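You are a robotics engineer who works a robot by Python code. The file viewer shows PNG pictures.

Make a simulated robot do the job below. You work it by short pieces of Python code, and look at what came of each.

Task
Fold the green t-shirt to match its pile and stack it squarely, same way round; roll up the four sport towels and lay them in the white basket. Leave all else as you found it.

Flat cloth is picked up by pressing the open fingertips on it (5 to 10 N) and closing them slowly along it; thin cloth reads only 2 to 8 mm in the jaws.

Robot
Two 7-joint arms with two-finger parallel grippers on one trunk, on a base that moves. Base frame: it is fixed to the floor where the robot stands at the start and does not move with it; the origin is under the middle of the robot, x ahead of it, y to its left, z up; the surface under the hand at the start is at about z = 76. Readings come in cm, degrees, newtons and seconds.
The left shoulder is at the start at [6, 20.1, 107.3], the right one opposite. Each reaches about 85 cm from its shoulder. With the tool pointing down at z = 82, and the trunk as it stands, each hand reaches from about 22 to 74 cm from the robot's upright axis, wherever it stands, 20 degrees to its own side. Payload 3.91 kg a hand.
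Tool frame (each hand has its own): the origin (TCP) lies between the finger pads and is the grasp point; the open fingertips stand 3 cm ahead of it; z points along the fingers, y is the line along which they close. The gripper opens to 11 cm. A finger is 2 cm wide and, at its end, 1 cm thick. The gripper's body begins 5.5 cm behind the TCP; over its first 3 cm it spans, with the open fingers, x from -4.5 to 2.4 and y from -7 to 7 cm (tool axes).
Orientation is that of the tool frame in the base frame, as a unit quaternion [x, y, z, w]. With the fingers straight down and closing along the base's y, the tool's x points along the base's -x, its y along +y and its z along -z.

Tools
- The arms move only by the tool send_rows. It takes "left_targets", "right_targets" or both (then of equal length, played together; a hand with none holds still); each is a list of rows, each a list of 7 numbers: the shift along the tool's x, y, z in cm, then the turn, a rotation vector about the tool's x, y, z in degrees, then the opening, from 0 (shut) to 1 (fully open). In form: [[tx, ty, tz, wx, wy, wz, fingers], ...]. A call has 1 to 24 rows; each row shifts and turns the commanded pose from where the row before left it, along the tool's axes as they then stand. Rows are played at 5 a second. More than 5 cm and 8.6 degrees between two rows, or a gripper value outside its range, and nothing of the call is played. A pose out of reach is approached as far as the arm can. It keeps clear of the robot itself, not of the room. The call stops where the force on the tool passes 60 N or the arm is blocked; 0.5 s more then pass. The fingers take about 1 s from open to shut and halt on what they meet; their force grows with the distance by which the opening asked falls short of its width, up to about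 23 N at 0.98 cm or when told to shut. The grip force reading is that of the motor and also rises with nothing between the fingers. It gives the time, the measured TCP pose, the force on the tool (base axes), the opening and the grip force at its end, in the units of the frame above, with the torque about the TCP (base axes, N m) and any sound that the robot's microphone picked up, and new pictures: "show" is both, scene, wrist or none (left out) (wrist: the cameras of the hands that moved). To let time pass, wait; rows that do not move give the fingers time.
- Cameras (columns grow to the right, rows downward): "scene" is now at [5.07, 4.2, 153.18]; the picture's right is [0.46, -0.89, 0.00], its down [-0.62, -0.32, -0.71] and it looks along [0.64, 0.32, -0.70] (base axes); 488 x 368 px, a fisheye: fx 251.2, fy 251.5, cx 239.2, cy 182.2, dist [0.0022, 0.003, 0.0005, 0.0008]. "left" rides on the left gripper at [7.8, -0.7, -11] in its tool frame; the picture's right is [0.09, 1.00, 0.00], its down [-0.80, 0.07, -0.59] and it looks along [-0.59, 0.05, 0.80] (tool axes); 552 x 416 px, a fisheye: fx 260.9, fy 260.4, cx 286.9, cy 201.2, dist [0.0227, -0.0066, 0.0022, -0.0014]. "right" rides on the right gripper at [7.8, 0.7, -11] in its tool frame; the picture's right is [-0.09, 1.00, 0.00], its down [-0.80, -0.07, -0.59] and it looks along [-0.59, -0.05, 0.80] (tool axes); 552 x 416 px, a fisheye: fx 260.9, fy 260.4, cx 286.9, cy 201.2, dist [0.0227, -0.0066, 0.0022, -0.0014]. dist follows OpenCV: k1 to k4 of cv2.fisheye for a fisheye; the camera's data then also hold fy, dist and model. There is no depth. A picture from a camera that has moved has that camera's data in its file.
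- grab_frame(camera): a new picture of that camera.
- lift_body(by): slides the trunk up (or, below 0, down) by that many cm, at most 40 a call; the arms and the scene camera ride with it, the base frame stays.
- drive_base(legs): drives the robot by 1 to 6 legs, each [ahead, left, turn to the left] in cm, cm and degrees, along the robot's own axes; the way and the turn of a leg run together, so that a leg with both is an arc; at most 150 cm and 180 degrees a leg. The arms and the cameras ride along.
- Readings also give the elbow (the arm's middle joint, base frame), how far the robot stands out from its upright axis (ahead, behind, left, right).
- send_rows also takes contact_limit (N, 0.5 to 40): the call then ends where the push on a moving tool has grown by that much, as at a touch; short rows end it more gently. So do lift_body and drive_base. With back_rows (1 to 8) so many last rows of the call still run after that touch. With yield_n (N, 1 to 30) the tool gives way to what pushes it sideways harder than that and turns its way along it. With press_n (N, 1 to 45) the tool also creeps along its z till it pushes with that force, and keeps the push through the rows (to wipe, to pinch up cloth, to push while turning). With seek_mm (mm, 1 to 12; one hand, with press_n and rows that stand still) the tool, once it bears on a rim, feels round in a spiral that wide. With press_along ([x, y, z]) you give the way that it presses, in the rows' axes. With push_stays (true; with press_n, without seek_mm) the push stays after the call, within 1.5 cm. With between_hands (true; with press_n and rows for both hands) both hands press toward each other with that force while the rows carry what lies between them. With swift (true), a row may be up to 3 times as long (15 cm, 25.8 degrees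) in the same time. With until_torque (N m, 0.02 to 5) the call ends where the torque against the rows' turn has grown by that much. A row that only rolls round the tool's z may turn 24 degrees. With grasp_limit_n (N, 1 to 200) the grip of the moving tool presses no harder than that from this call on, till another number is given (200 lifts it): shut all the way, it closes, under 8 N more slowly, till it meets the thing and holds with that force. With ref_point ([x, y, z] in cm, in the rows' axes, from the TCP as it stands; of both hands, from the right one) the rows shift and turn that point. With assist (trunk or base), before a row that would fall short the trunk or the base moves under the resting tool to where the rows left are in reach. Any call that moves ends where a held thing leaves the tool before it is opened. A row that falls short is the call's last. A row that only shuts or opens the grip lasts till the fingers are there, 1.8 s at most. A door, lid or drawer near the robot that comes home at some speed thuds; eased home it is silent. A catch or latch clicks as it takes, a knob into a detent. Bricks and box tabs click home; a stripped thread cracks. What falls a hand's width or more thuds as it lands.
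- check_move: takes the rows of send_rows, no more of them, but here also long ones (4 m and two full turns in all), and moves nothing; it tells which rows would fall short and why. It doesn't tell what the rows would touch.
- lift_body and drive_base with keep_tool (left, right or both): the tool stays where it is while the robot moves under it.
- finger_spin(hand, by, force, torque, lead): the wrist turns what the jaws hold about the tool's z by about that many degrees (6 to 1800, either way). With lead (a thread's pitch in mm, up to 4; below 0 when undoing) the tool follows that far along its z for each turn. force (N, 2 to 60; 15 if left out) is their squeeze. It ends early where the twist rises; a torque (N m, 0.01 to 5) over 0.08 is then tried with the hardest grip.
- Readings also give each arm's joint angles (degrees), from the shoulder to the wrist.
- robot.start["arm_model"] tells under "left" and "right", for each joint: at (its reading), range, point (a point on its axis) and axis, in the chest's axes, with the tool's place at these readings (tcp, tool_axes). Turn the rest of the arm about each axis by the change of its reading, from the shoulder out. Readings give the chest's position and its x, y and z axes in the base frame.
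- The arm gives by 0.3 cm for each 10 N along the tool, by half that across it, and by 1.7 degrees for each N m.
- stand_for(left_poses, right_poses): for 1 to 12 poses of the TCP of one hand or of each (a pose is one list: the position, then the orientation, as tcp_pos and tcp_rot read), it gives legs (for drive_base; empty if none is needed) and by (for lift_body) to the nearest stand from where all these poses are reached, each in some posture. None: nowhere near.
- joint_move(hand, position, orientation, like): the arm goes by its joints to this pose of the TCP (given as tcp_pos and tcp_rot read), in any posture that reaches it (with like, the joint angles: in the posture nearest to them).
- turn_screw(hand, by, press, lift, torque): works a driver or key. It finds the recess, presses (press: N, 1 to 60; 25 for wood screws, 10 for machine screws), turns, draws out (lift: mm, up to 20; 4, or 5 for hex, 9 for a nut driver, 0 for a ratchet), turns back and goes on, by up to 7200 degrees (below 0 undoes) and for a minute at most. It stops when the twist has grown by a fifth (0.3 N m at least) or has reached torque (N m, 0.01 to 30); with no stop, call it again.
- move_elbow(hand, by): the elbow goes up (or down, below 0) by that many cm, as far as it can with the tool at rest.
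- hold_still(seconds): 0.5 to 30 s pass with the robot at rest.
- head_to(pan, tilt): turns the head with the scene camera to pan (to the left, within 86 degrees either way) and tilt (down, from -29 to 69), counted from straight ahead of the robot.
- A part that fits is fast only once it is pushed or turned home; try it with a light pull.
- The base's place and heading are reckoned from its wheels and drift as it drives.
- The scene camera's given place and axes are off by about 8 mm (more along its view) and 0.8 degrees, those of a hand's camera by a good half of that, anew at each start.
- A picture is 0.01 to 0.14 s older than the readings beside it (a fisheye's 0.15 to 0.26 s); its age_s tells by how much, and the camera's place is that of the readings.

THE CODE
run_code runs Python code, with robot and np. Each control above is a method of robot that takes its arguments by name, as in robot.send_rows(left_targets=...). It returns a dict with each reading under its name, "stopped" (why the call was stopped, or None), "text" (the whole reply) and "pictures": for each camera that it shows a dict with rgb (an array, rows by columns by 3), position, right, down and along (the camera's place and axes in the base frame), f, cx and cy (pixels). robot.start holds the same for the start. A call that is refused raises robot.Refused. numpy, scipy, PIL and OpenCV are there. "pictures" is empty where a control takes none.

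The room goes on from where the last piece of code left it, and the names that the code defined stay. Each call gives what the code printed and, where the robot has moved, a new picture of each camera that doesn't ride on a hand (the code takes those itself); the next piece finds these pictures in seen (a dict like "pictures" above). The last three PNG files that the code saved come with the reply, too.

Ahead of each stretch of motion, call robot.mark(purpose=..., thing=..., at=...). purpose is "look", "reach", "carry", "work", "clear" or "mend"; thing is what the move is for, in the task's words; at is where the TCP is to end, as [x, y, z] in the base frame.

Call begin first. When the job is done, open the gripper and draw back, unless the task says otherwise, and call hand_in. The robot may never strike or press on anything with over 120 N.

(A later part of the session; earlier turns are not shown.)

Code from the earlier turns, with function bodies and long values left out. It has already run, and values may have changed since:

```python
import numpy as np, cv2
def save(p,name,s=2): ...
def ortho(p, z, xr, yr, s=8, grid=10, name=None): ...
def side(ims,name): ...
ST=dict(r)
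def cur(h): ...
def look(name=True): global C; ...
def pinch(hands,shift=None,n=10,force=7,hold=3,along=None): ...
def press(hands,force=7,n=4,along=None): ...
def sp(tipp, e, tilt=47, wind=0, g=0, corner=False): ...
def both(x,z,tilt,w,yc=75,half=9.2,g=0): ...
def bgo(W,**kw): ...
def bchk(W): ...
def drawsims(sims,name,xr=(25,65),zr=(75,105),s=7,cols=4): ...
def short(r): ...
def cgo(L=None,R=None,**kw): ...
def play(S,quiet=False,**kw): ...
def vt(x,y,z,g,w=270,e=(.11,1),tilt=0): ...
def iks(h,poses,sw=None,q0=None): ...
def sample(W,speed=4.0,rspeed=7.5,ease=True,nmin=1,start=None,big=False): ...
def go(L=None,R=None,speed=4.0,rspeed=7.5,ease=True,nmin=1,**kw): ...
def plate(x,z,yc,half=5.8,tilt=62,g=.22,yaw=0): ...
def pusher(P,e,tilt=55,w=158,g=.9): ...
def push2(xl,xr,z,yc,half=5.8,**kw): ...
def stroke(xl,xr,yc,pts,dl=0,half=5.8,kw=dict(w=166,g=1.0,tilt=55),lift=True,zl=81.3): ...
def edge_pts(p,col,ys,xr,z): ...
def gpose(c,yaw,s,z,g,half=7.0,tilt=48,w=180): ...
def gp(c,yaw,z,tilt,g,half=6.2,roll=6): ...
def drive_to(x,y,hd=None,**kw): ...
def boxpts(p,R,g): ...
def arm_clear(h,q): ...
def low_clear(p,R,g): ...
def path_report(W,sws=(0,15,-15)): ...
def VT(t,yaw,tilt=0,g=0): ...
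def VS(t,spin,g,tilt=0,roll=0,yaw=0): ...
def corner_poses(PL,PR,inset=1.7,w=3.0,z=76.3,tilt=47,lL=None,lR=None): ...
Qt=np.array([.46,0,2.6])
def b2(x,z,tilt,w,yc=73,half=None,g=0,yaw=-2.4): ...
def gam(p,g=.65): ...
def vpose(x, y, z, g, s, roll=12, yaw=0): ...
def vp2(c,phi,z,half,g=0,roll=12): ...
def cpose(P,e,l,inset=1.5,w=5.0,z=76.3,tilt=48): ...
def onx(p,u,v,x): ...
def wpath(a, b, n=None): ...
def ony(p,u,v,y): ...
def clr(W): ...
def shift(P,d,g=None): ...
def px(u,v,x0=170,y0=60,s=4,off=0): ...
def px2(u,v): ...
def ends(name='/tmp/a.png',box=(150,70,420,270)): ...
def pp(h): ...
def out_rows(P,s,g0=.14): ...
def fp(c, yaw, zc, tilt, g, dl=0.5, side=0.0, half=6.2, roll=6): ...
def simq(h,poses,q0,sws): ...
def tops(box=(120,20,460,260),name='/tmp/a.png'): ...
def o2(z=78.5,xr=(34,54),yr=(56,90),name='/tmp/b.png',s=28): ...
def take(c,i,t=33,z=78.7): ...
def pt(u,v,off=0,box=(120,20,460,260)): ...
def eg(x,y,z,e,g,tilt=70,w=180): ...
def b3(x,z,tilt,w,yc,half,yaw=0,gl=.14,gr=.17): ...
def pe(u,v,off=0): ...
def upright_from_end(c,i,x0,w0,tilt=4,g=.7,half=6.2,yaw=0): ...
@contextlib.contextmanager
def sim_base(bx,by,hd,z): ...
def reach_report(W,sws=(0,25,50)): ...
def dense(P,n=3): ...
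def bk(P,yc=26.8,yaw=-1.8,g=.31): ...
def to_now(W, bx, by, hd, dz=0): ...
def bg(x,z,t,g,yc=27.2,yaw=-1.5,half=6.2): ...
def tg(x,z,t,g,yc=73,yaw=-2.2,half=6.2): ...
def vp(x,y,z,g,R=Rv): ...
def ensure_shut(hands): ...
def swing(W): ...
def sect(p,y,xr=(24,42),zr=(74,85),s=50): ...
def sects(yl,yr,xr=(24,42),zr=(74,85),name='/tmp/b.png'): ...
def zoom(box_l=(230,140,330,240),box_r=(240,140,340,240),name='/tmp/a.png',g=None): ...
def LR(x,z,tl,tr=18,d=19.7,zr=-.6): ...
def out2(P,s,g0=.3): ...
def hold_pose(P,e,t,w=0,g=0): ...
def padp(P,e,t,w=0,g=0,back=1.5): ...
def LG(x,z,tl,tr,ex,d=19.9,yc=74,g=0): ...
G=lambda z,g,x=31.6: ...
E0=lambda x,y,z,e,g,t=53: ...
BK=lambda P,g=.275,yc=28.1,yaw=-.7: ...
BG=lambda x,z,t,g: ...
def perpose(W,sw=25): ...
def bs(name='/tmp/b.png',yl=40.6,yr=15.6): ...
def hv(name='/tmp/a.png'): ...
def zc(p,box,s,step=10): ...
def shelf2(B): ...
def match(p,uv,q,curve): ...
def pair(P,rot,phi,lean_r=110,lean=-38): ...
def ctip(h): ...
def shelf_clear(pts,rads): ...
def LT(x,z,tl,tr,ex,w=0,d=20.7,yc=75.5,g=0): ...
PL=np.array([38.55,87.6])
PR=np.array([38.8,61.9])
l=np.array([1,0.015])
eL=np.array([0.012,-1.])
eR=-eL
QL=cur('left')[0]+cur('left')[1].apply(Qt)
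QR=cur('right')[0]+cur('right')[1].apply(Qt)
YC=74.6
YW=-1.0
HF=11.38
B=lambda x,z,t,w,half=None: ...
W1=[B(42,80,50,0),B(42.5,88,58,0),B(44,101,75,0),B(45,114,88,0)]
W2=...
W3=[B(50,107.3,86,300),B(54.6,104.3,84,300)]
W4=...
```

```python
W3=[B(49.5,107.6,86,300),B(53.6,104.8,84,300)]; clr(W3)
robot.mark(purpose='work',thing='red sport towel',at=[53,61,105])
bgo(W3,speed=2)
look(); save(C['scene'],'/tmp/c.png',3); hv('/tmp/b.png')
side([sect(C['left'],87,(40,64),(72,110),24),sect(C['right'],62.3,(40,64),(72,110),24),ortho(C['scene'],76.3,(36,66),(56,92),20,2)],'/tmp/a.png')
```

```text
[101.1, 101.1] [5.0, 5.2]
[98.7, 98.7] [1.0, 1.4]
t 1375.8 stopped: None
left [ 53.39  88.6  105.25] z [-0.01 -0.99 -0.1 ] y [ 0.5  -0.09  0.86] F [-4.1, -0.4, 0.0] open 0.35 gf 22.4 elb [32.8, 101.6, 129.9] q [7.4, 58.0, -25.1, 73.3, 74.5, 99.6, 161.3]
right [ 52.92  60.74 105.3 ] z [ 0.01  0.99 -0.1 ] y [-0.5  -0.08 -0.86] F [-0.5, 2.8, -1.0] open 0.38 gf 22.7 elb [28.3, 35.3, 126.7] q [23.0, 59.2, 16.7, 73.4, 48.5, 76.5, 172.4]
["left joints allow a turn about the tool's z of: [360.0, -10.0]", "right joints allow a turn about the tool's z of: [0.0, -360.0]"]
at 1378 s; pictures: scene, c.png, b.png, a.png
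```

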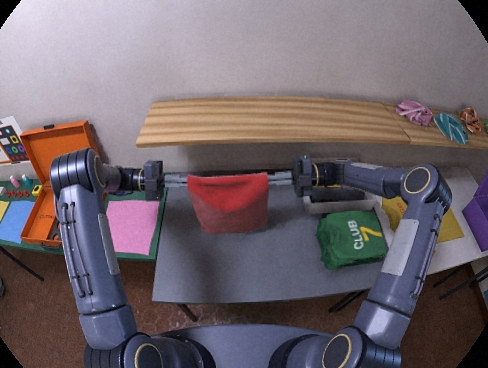

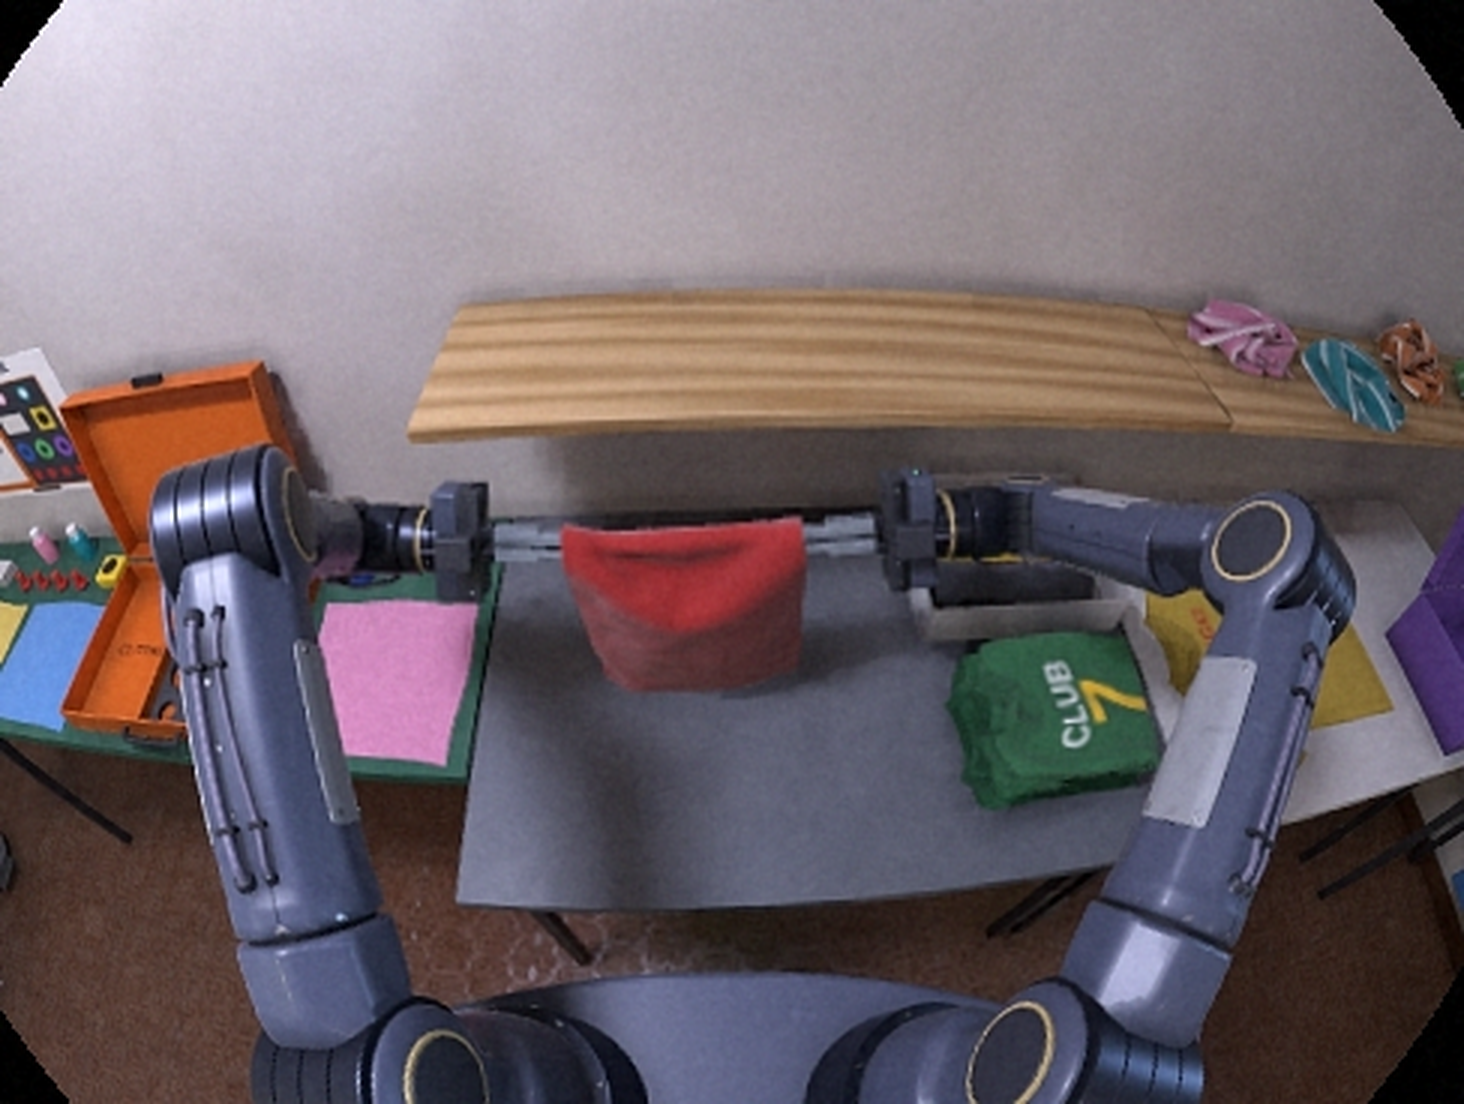

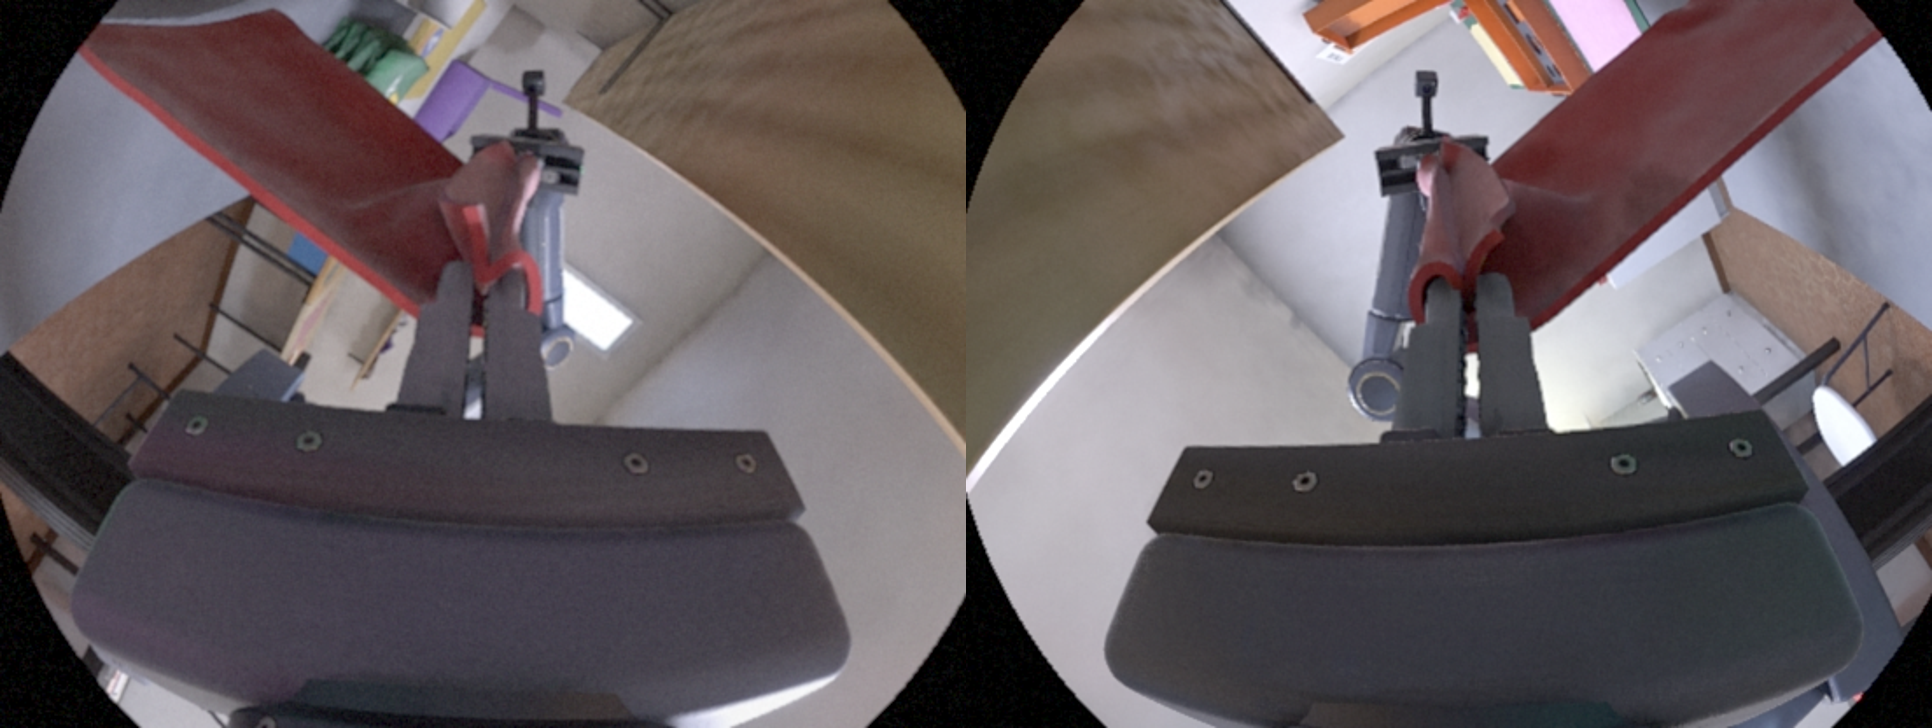

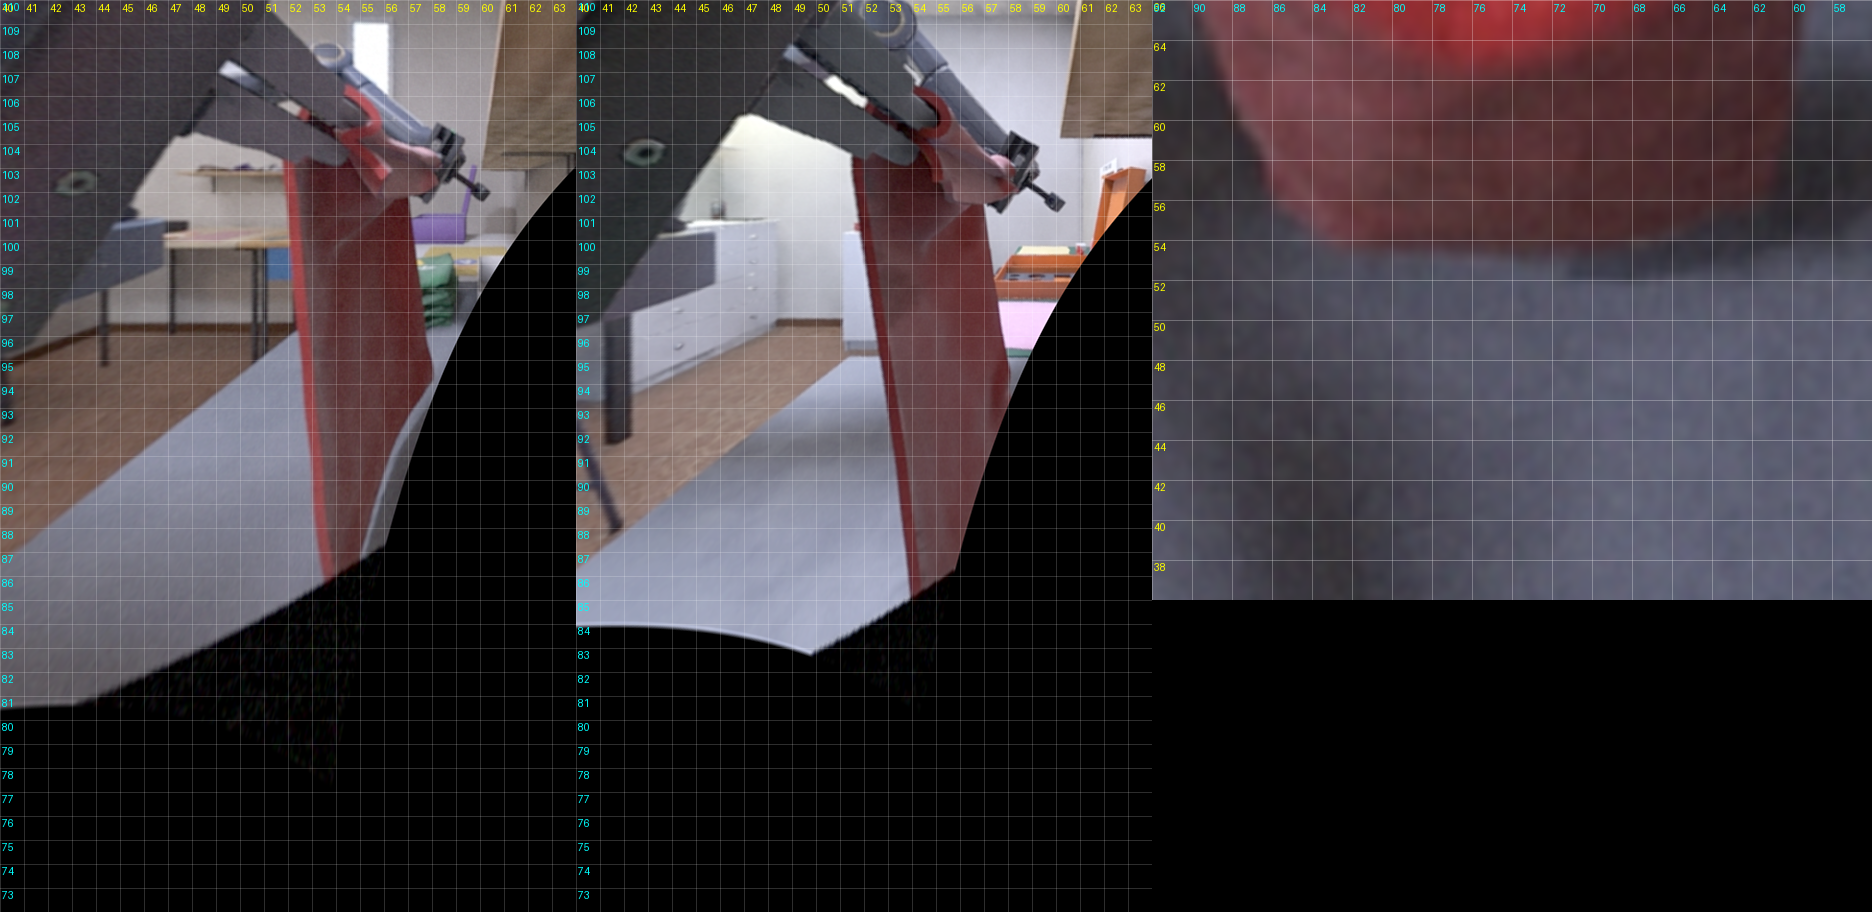

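```python
W4=[B(*a) for a in [(46.8,102.6,82,304),(41.7,96.8,80,311),(38.4,91.1,76,319),(35.6,86.2,70,327),(33.2,82.2,62,334),(31.7,79.5,56,340),(31.1,78.1,52,344)]]
print(bchk(W4)['text'])
robot.mark(purpose='work',thing='red sport towel',at=[31,61.5,80])
assert bchk(W4)['text'].startswith('every')
swing(W4)
look(); save(C['scene'],'/tmp/c.png',3); sects(87.2,62.0,(24,42),(74,85),'/tmp/b.png'); ortho(C['scene'],76.6,(22,66),(54,94),20,2,'/tmp/a.png')
```

```text
every row is in reach
every row is in reach
every row is in reach
t 1381.4 stopped: None
left [31.08 87.82 80.24] z [-0.02 -0.79 -0.61] y [ 0.96 -0.19  0.22] F [-2.9, -3.2, 2.3] open 0.35 gf 22.7 elb [36.5, 96.8, 122.7] q [3.2, 73.4, -36.3, 112.1, 83.1, 66.2, 153.1]
right [30.68 61.45 80.19] z [ 0.02  0.79 -0.61] y [-0.96 -0.15 -0.22] F [0.1, 5.3, 1.8] open 0.38 gf 22.8 elb [30.0, 35.6, 122.5] q [23.6, 66.9, -2.1, 112.8, 64.5, 34.0, 163.7]
["left joints allow a turn about the tool's z of: [360.0, -10.0]", "right joints allow a turn about the tool's z of: [10.0, -360.0]"]
at 1381 s; pictures: scene, c.png, b.png, a.png
```

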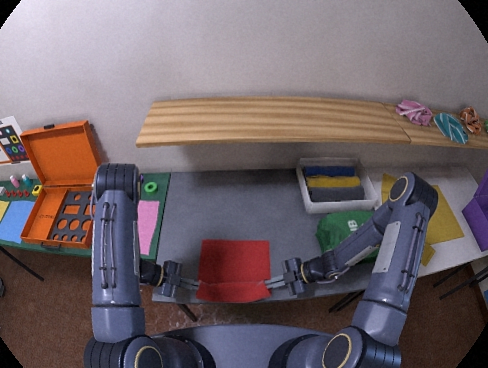

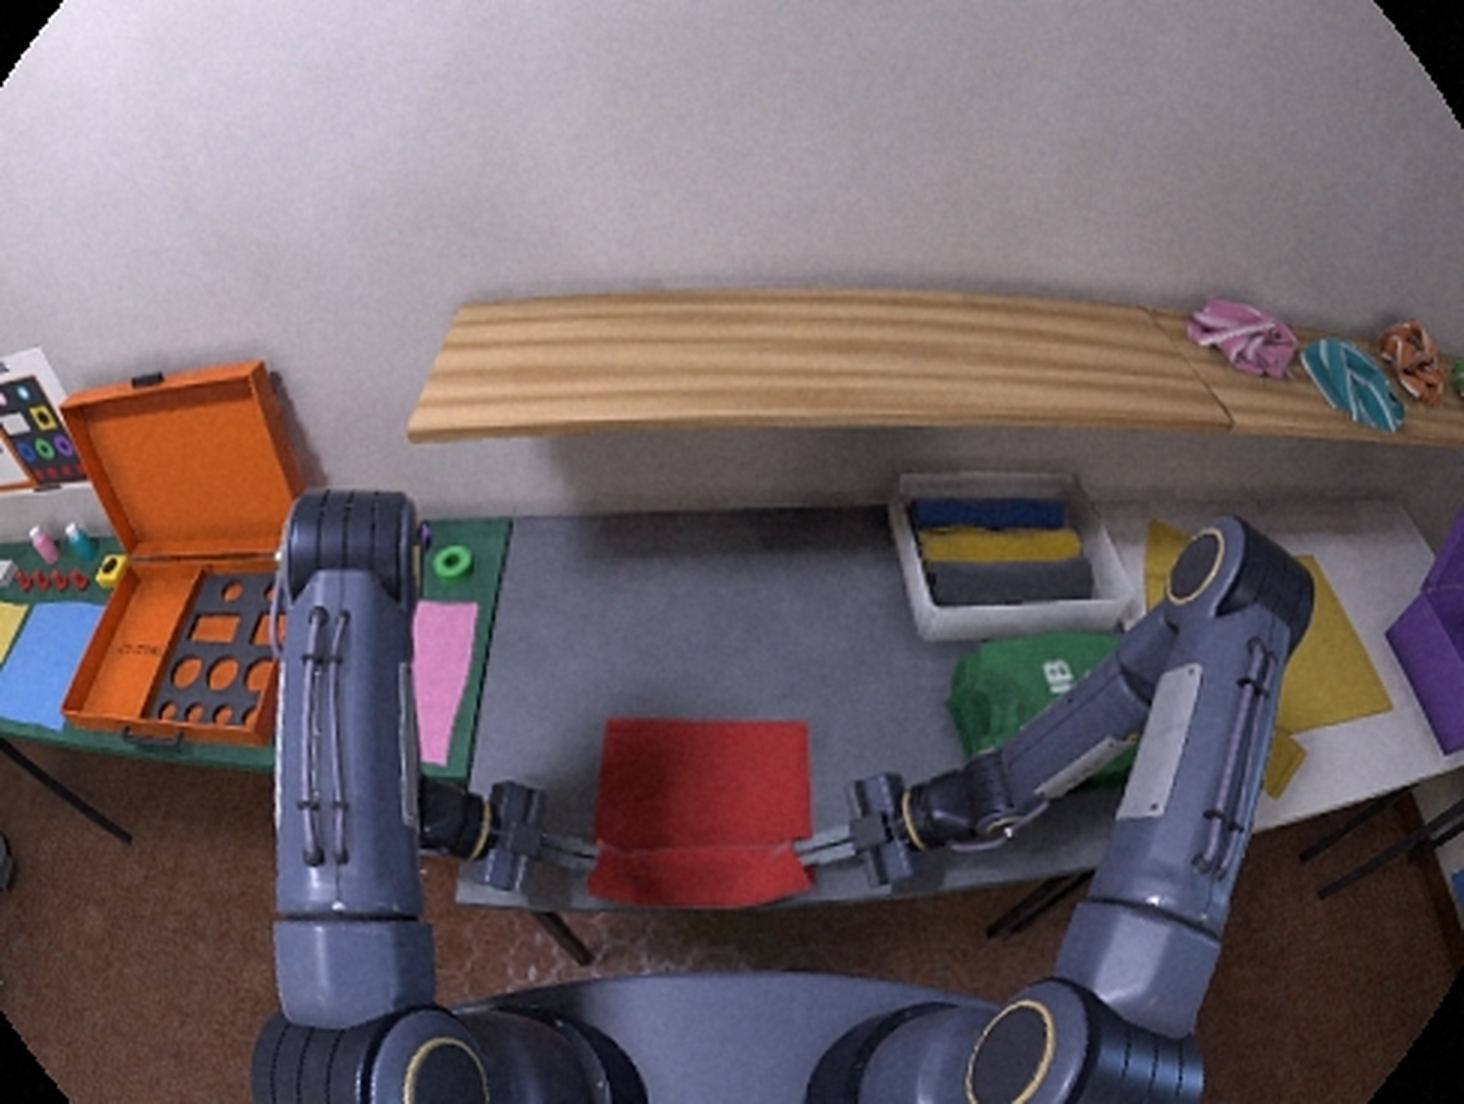

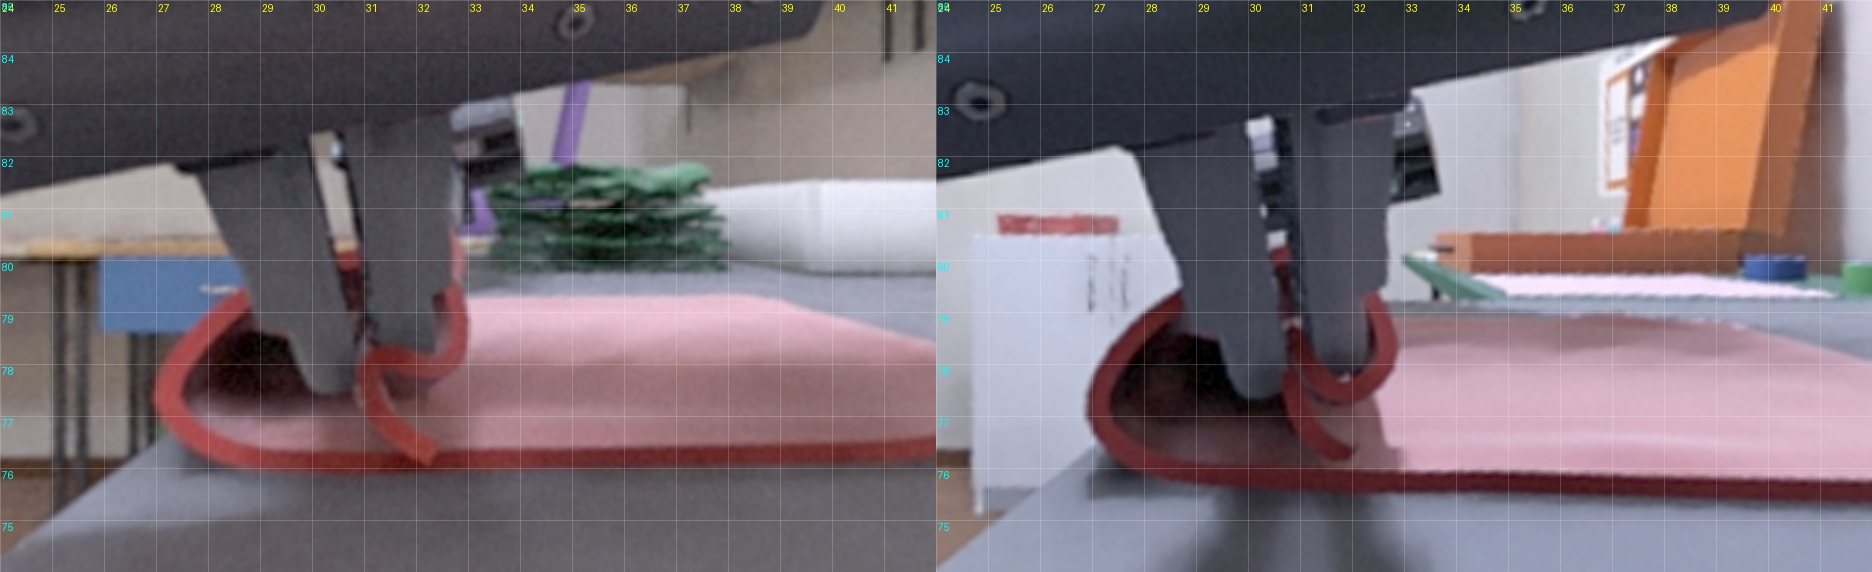

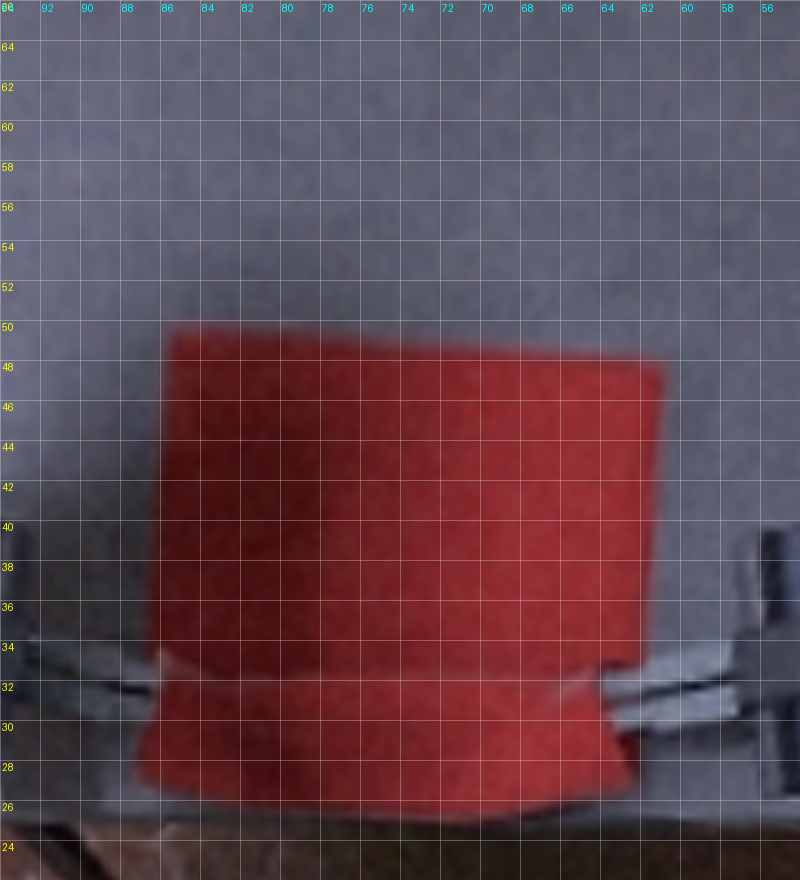

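```python
robot.mark(purpose='work',thing='red sport towel',at=[31,87.5,83])
P=cur('left'); eL=(-.04,-1); eR=(.04,1)
cgo(L=out_rows(P,1),speed=1.6,ease=False)
U=[sp((31.3,91.8,82.3),eL,50,270,.4),sp((31.3,91,83),eL,50,180,.5),sp((31.3,89.5,83),eL,50,90,.58),sp((31.3,87.5,82.6),eL,49,25,.6),sp((31.3,86.1,81.6),eL,49,0,.6)]
cgo(L=U,rspeed=22)
look(); sects(86.9,61.8,(23,41)); ortho(gam(C['scene']),78,(22,56),(52,94),22,2,'/tmp/o.png'); ortho(gam(C['left']),76.4,(24,42),(80,94),50,1,'/tmp/c.png')
```

```text
t 1382.7 stopped: None
left [31.29 93.59 82.61] z [-0.02 -0.79 -0.62] y [ 0.96 -0.19  0.21] F [-2.6, 1.5, -0.3] open 3.3 gf 0.1 elb [35.5, 99.7, 124.6] q [6.9, 68.6, -42.3, 110.1, 74.1, 71.0, 155.8]
right [30.72 61.26 80.13] z [ 0.02  0.78 -0.62] y [-0.96 -0.15 -0.22] F [0.5, 0.6, 1.4] open 0.38 gf 22.9 elb [30.0, 35.6, 122.6] q [23.5, 66.6, -2.3, 112.9, 64.6, 33.7, 163.7]
["left joints allow a turn about the tool's z of: [360.0, -20.0]"]
t 1386.6 stopped: None
left [31.43 88.34 83.57] z [-0.03 -0.75 -0.66] y [ 1.   -0.04  0.  ] F [-2.6, 1.7, 0.0] open 6.56 gf 0.0 elb [24.9, 117.8, 124.1] q [45.9, 57.7, 16.6, 116.3, 22.3, 25.8, -146.5]
right [30.72 61.29 80.13] z [ 0.02  0.78 -0.62] y [-0.96 -0.15 -0.22] F [0.6, 0.5, 1.3] open 0.38 gf 23.4 elb [30.0, 35.6, 122.6] q [23.4, 66.4, -2.3, 113.0, 64.6, 33.8, 163.8]
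["left joints allow a turn about the tool's z of: [100.0, -360.0]"]
at 1387 s; pictures: scene, b.png, o.png, c.png
```

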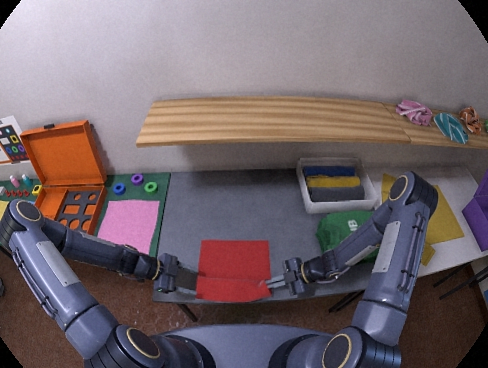

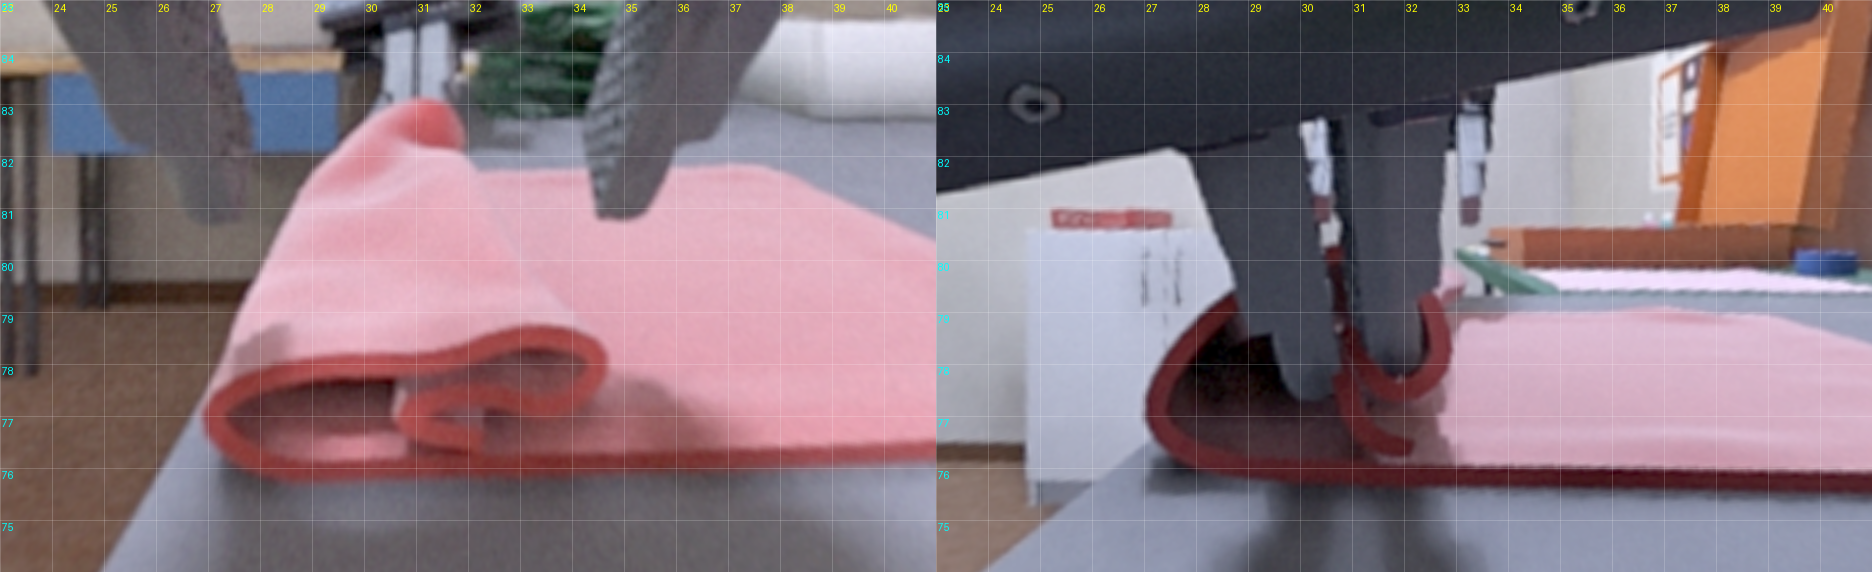

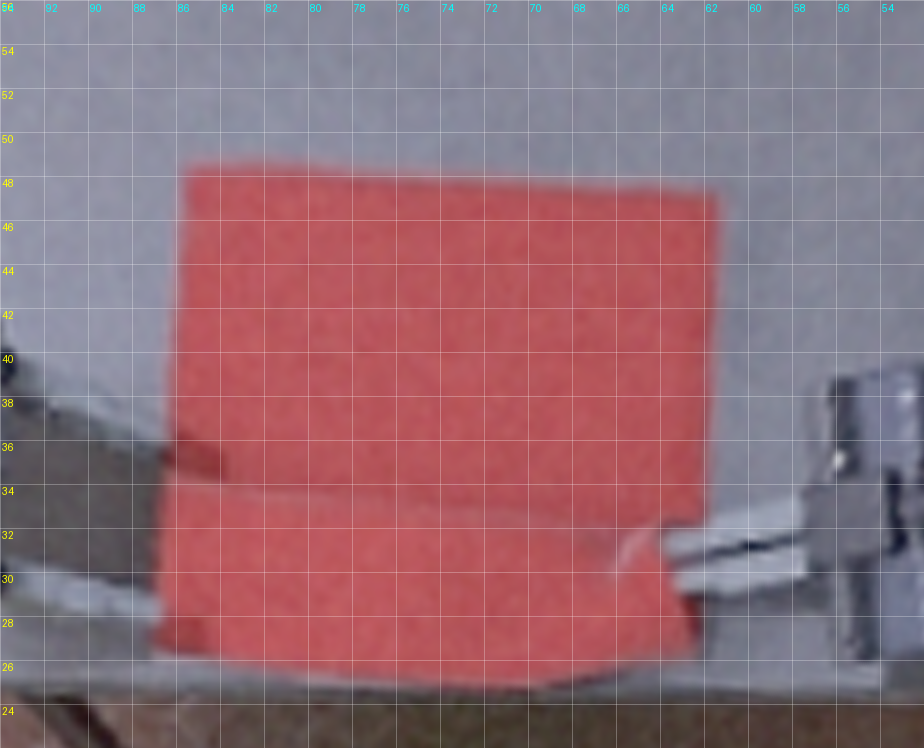

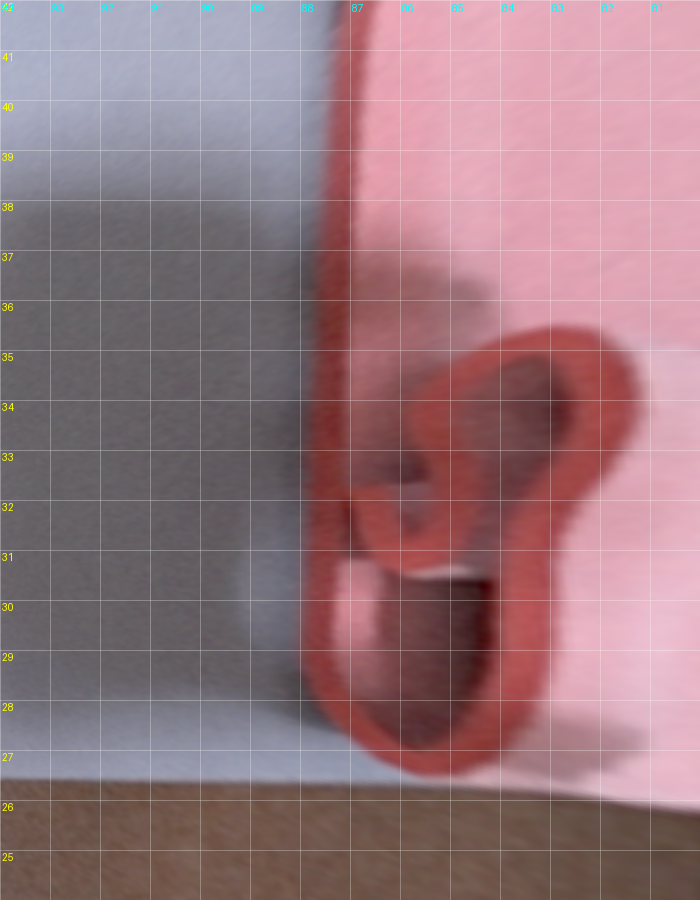

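```python
G=lambda z,g,x=32.1: sp((x,85.1,z),eL,49,0,g)
cgo(L=[sp((32.0,85.6,80.2),eL,49,0,.58),G(78.8,.56),G(77.35,.56)],speed=1.5)
play({'left':[G(77.35,g,x) for g,x in ((.45,31.85),(.33,31.65),(.22,31.5),(.11,31.45),(0,31.45),(0,31.45),(0,31.45))]})
ensure_shut(['left'])
look(); sects(86.9,61.8,(23,41))
```

```text
t 1388.1 stopped: None
left [32.14 87.41 79.35] z [-0.03 -0.75 -0.66] y [ 1.   -0.04 -0.01] F [-2.5, 1.4, 1.7] open 6.27 gf 0.1 elb [26.5, 117.8, 119.6] q [45.8, 65.8, 16.1, 110.8, 21.0, 23.6, -147.2]
right [30.71 61.29 80.13] z [ 0.02  0.78 -0.62] y [-0.96 -0.15 -0.22] F [0.6, 0.6, 1.3] open 0.38 gf 22.8 elb [30.0, 35.6, 122.6] q [23.4, 66.5, -2.3, 113.0, 64.6, 33.8, 163.8]
["left joints allow a turn about the tool's z of: [100.0, -360.0]"]
t 1390.8 stopped: None
left [31.55 87.35 79.42] z [-0.03 -0.75 -0.66] y [ 1.   -0.04  0.  ] F [-3.7, 1.4, 5.8] open 0.9 gf 22.9 elb [26.1, 118.2, 119.5] q [46.9, 65.8, 16.6, 112.1, 20.7, 22.3, -147.8]
right [30.7  61.3  80.13] z [ 0.02  0.78 -0.62] y [-0.96 -0.15 -0.22] F [0.6, 1.0, 1.5] open 0.38 gf 22.6 elb [30.0, 35.6, 122.6] q [23.4, 66.5, -2.3, 112.9, 64.6, 33.8, 163.8]
["left joints allow a turn about the tool's z of: [100.0, -360.0]"]
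at 1391 s; pictures: scene, b.png
```

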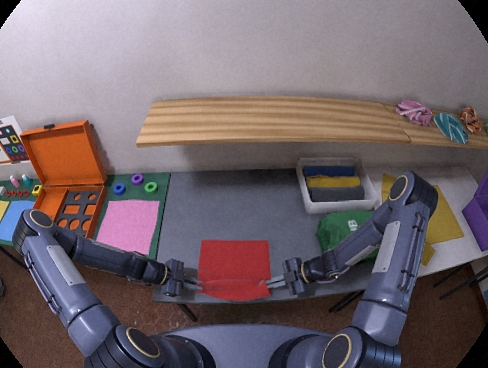

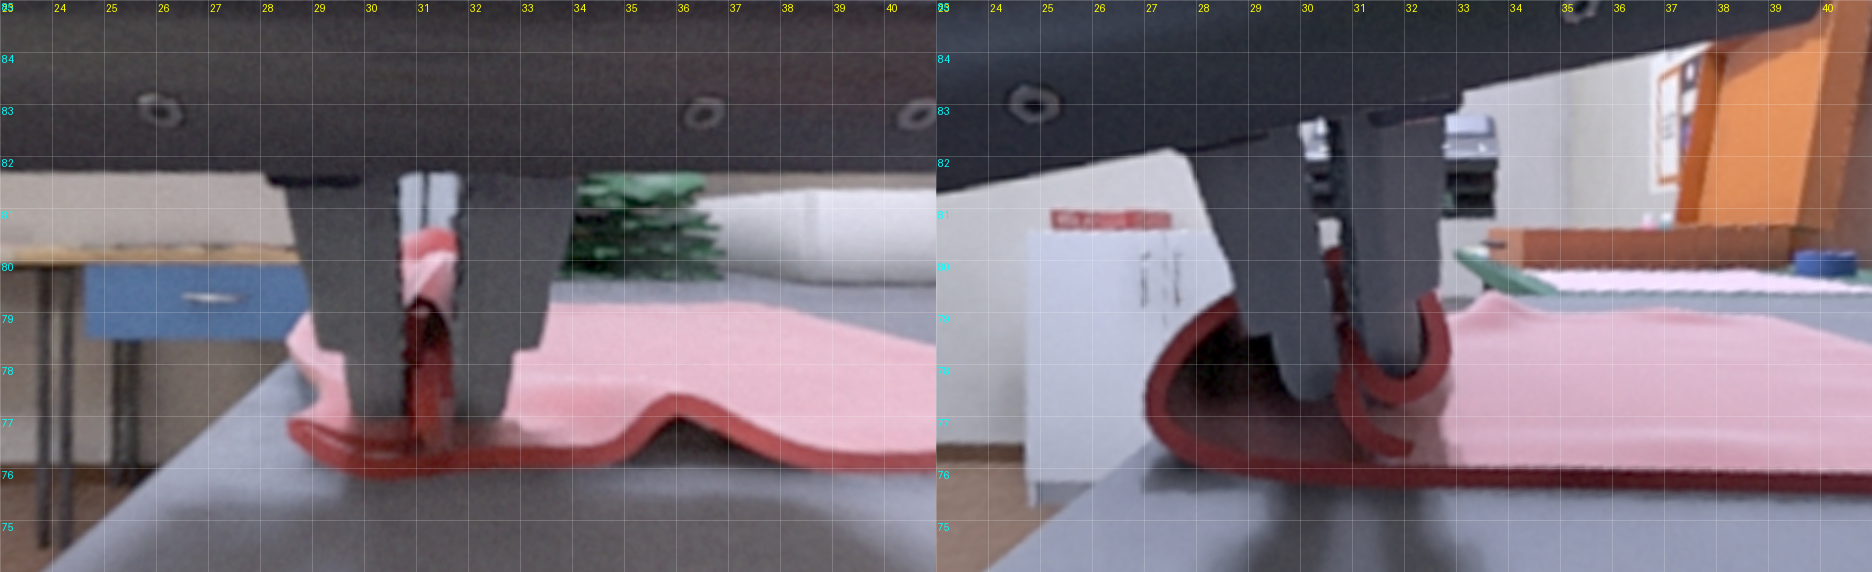

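```python
robot.mark(purpose='work',thing='red sport towel',at=[30.5,60.5,83])
P=cur('right')
cgo(R=out_rows(P,-1),speed=1.6,ease=False)
U=[sp((30.6,57.6,82.3),eR,50,270,.4),sp((30.5,58.3,83),eR,50,180,.5),sp((30.5,59.7,83),eR,50,90,.56),sp((30.5,61.4,82.6),eR,49,25,.57),sp((30.5,62.8,81.6),eR,49,0,.57)]
cgo(R=U,rspeed=22)
look(); sects(86.9,62.0,(23,41)); ortho(gam(C['scene']),78,(22,56),(52,94),22,2,'/tmp/o.png'); ortho(gam(C['right']),76.4,(24,42),(56,70),50,1,'/tmp/c.png')
```

```text
t 1392.1 stopped: None
left [31.57 87.28 79.42] z [-0.03 -0.76 -0.66] y [ 1.   -0.04  0.  ] F [-3.2, 0.2, 5.4] open 0.9 gf 22.8 elb [26.1, 118.2, 119.4] q [47.0, 66.1, 16.6, 111.9, 20.6, 22.2, -147.9]
right [30.45 55.71 82.55] z [ 0.02  0.79 -0.62] y [-0.96 -0.15 -0.22] F [0.3, 0.0, 0.0] open 3.3 gf 0.0 elb [28.5, 35.3, 126.2] q [23.0, 60.0, -10.9, 112.6, 58.1, 43.8, 167.4]
["right joints allow a turn about the tool's z of: [10.0, -360.0]"]
t 1396.0 stopped: None
left [31.57 87.28 79.43] z [-0.03 -0.76 -0.66] y [ 1.   -0.04  0.  ] F [-3.5, 0.4, 5.4] open 0.9 gf 23.2 elb [26.1, 118.2, 119.4] q [46.9, 65.9, 16.6, 112.0, 20.7, 22.3, -147.8]
right [30.54 60.44 83.51] z [ 0.03  0.75 -0.66] y [-1.    0.04 -0.  ] F [0.6, 0.1, 0.6] open 6.21 gf 0.0 elb [14.4, 21.6, 110.7] q [66.0, 77.5, 48.1, 118.2, -60.8, 29.7, -70.1]
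["right joints allow a turn about the tool's z of: [350.0, -110.0]"]
at 1396 s; pictures: scene, b.png, o.png, c.png
```

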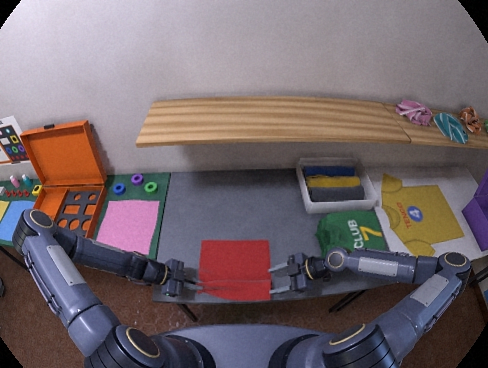

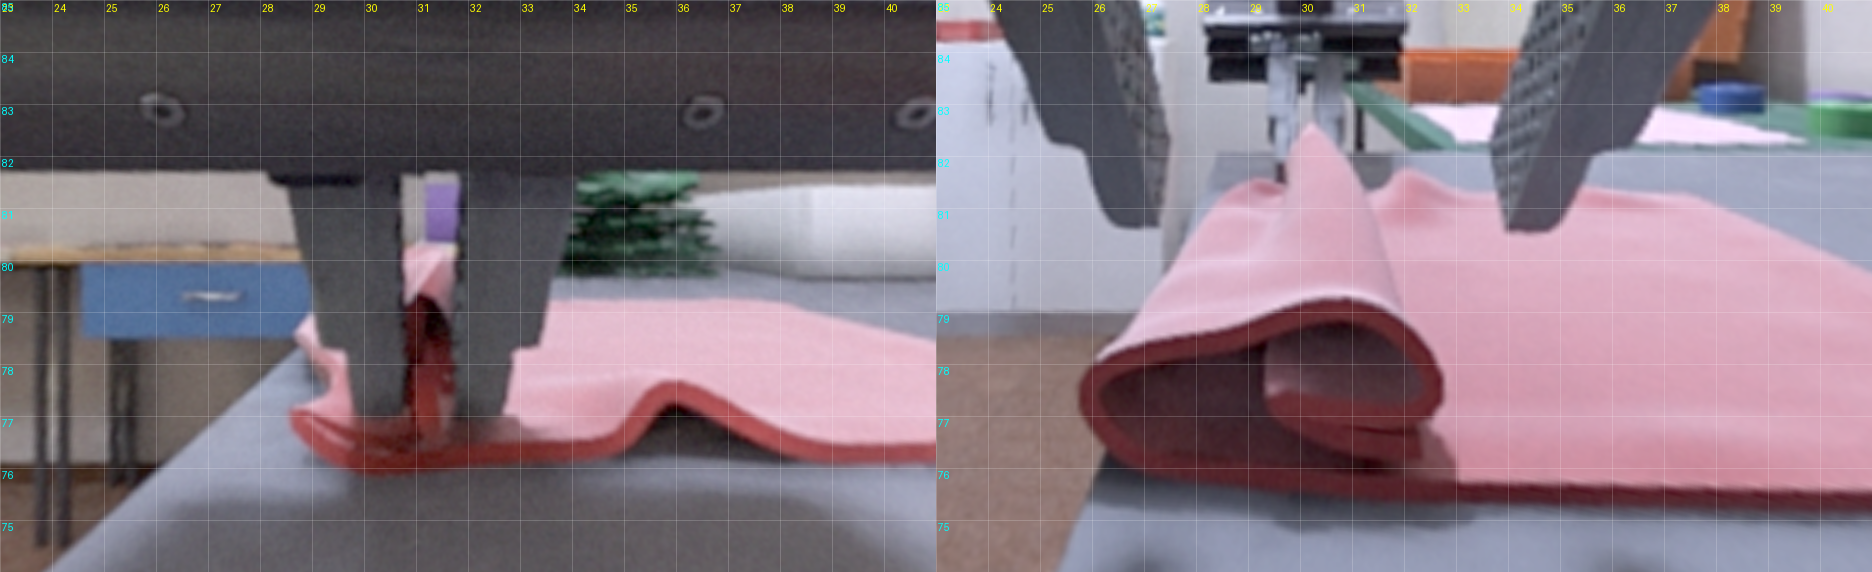

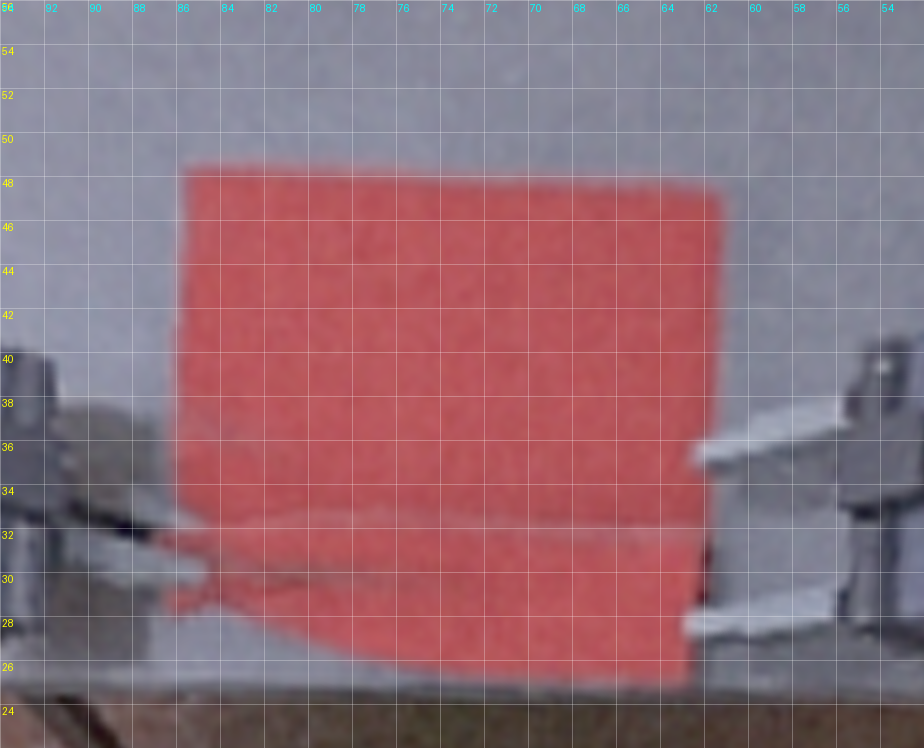

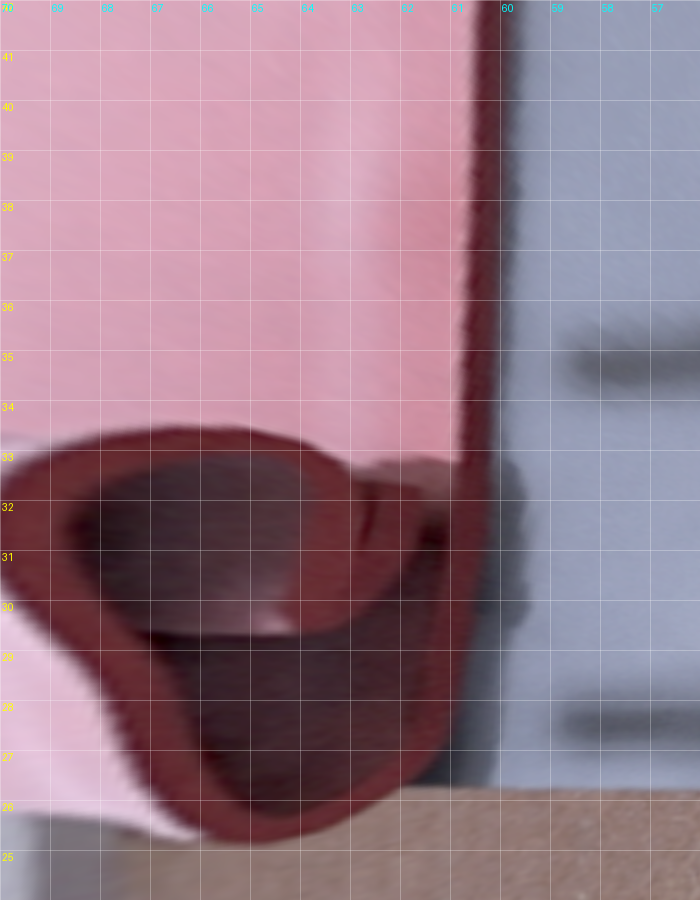

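```python
G=lambda z,g,x=30.65: sp((x,63.7,z),eR,49,0,g)
cgo(R=[sp((30.6,63.3,80.5),eR,49,0,.54),G(78.8,.52),G(77.4,.52)],speed=1.5)
play({'right':[G(77.4,g,x) for g,x in ((.42,30.5),(.32,30.35),(.21,30.25),(.1,30.2),(0,30.2),(0,30.2),(0,30.2))]})
ensure_shut(['right'])
look(); sects(86.9,61.8,(23,41))
q=[cur(h)[0]+cur(h)[1].apply(Qt) for h in ('left','right')]; print(q,(q[0]+q[1])/2,np.linalg.norm(q[0]-q[1])/2)
```

```text
t 1397.2 stopped: None
left [31.57 87.28 79.43] z [-0.03 -0.76 -0.66] y [ 1.   -0.04  0.  ] F [-3.3, 0.3, 5.3] open 0.9 gf 23.4 elb [26.1, 118.2, 119.4] q [46.9, 65.9, 16.6, 112.0, 20.7, 22.3, -147.8]
right [30.51 61.49 79.4 ] z [ 0.03  0.75 -0.66] y [-1.    0.04  0.  ] F [0.6, 0.1, 1.7] open 5.73 gf 0.1 elb [15.8, 22.6, 108.0] q [63.9, 82.6, 42.9, 114.0, -63.8, 26.5, -71.1]
["right joints allow a turn about the tool's z of: [360.0, -110.0]"]
t 1399.3 stopped: None
left [31.57 87.28 79.43] z [-0.03 -0.76 -0.66] y [ 1.   -0.04  0.  ] F [-3.3, 0.1, 5.3] open 0.9 gf 23.3 elb [26.1, 118.2, 119.4] q [46.9, 65.9, 16.6, 112.0, 20.7, 22.3, -147.8]
right [30.11 61.43 79.38] z [ 0.03  0.76 -0.65] y [-1.    0.04  0.  ] F [-0.3, 0.8, 2.7] open 1.47 gf 21.2 elb [15.4, 22.5, 107.9] q [64.5, 82.6, 42.7, 114.5, -63.9, 26.2, -71.6]
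["right joints allow a turn about the tool's z of: [360.0, -110.0]"]
[array([31.52, 85.62, 77.38]), array([30.17, 63.09, 77.33])] [30.84 74.36 77.36] 11.281915204334073
at 1399 s; pictures: scene, b.png
```

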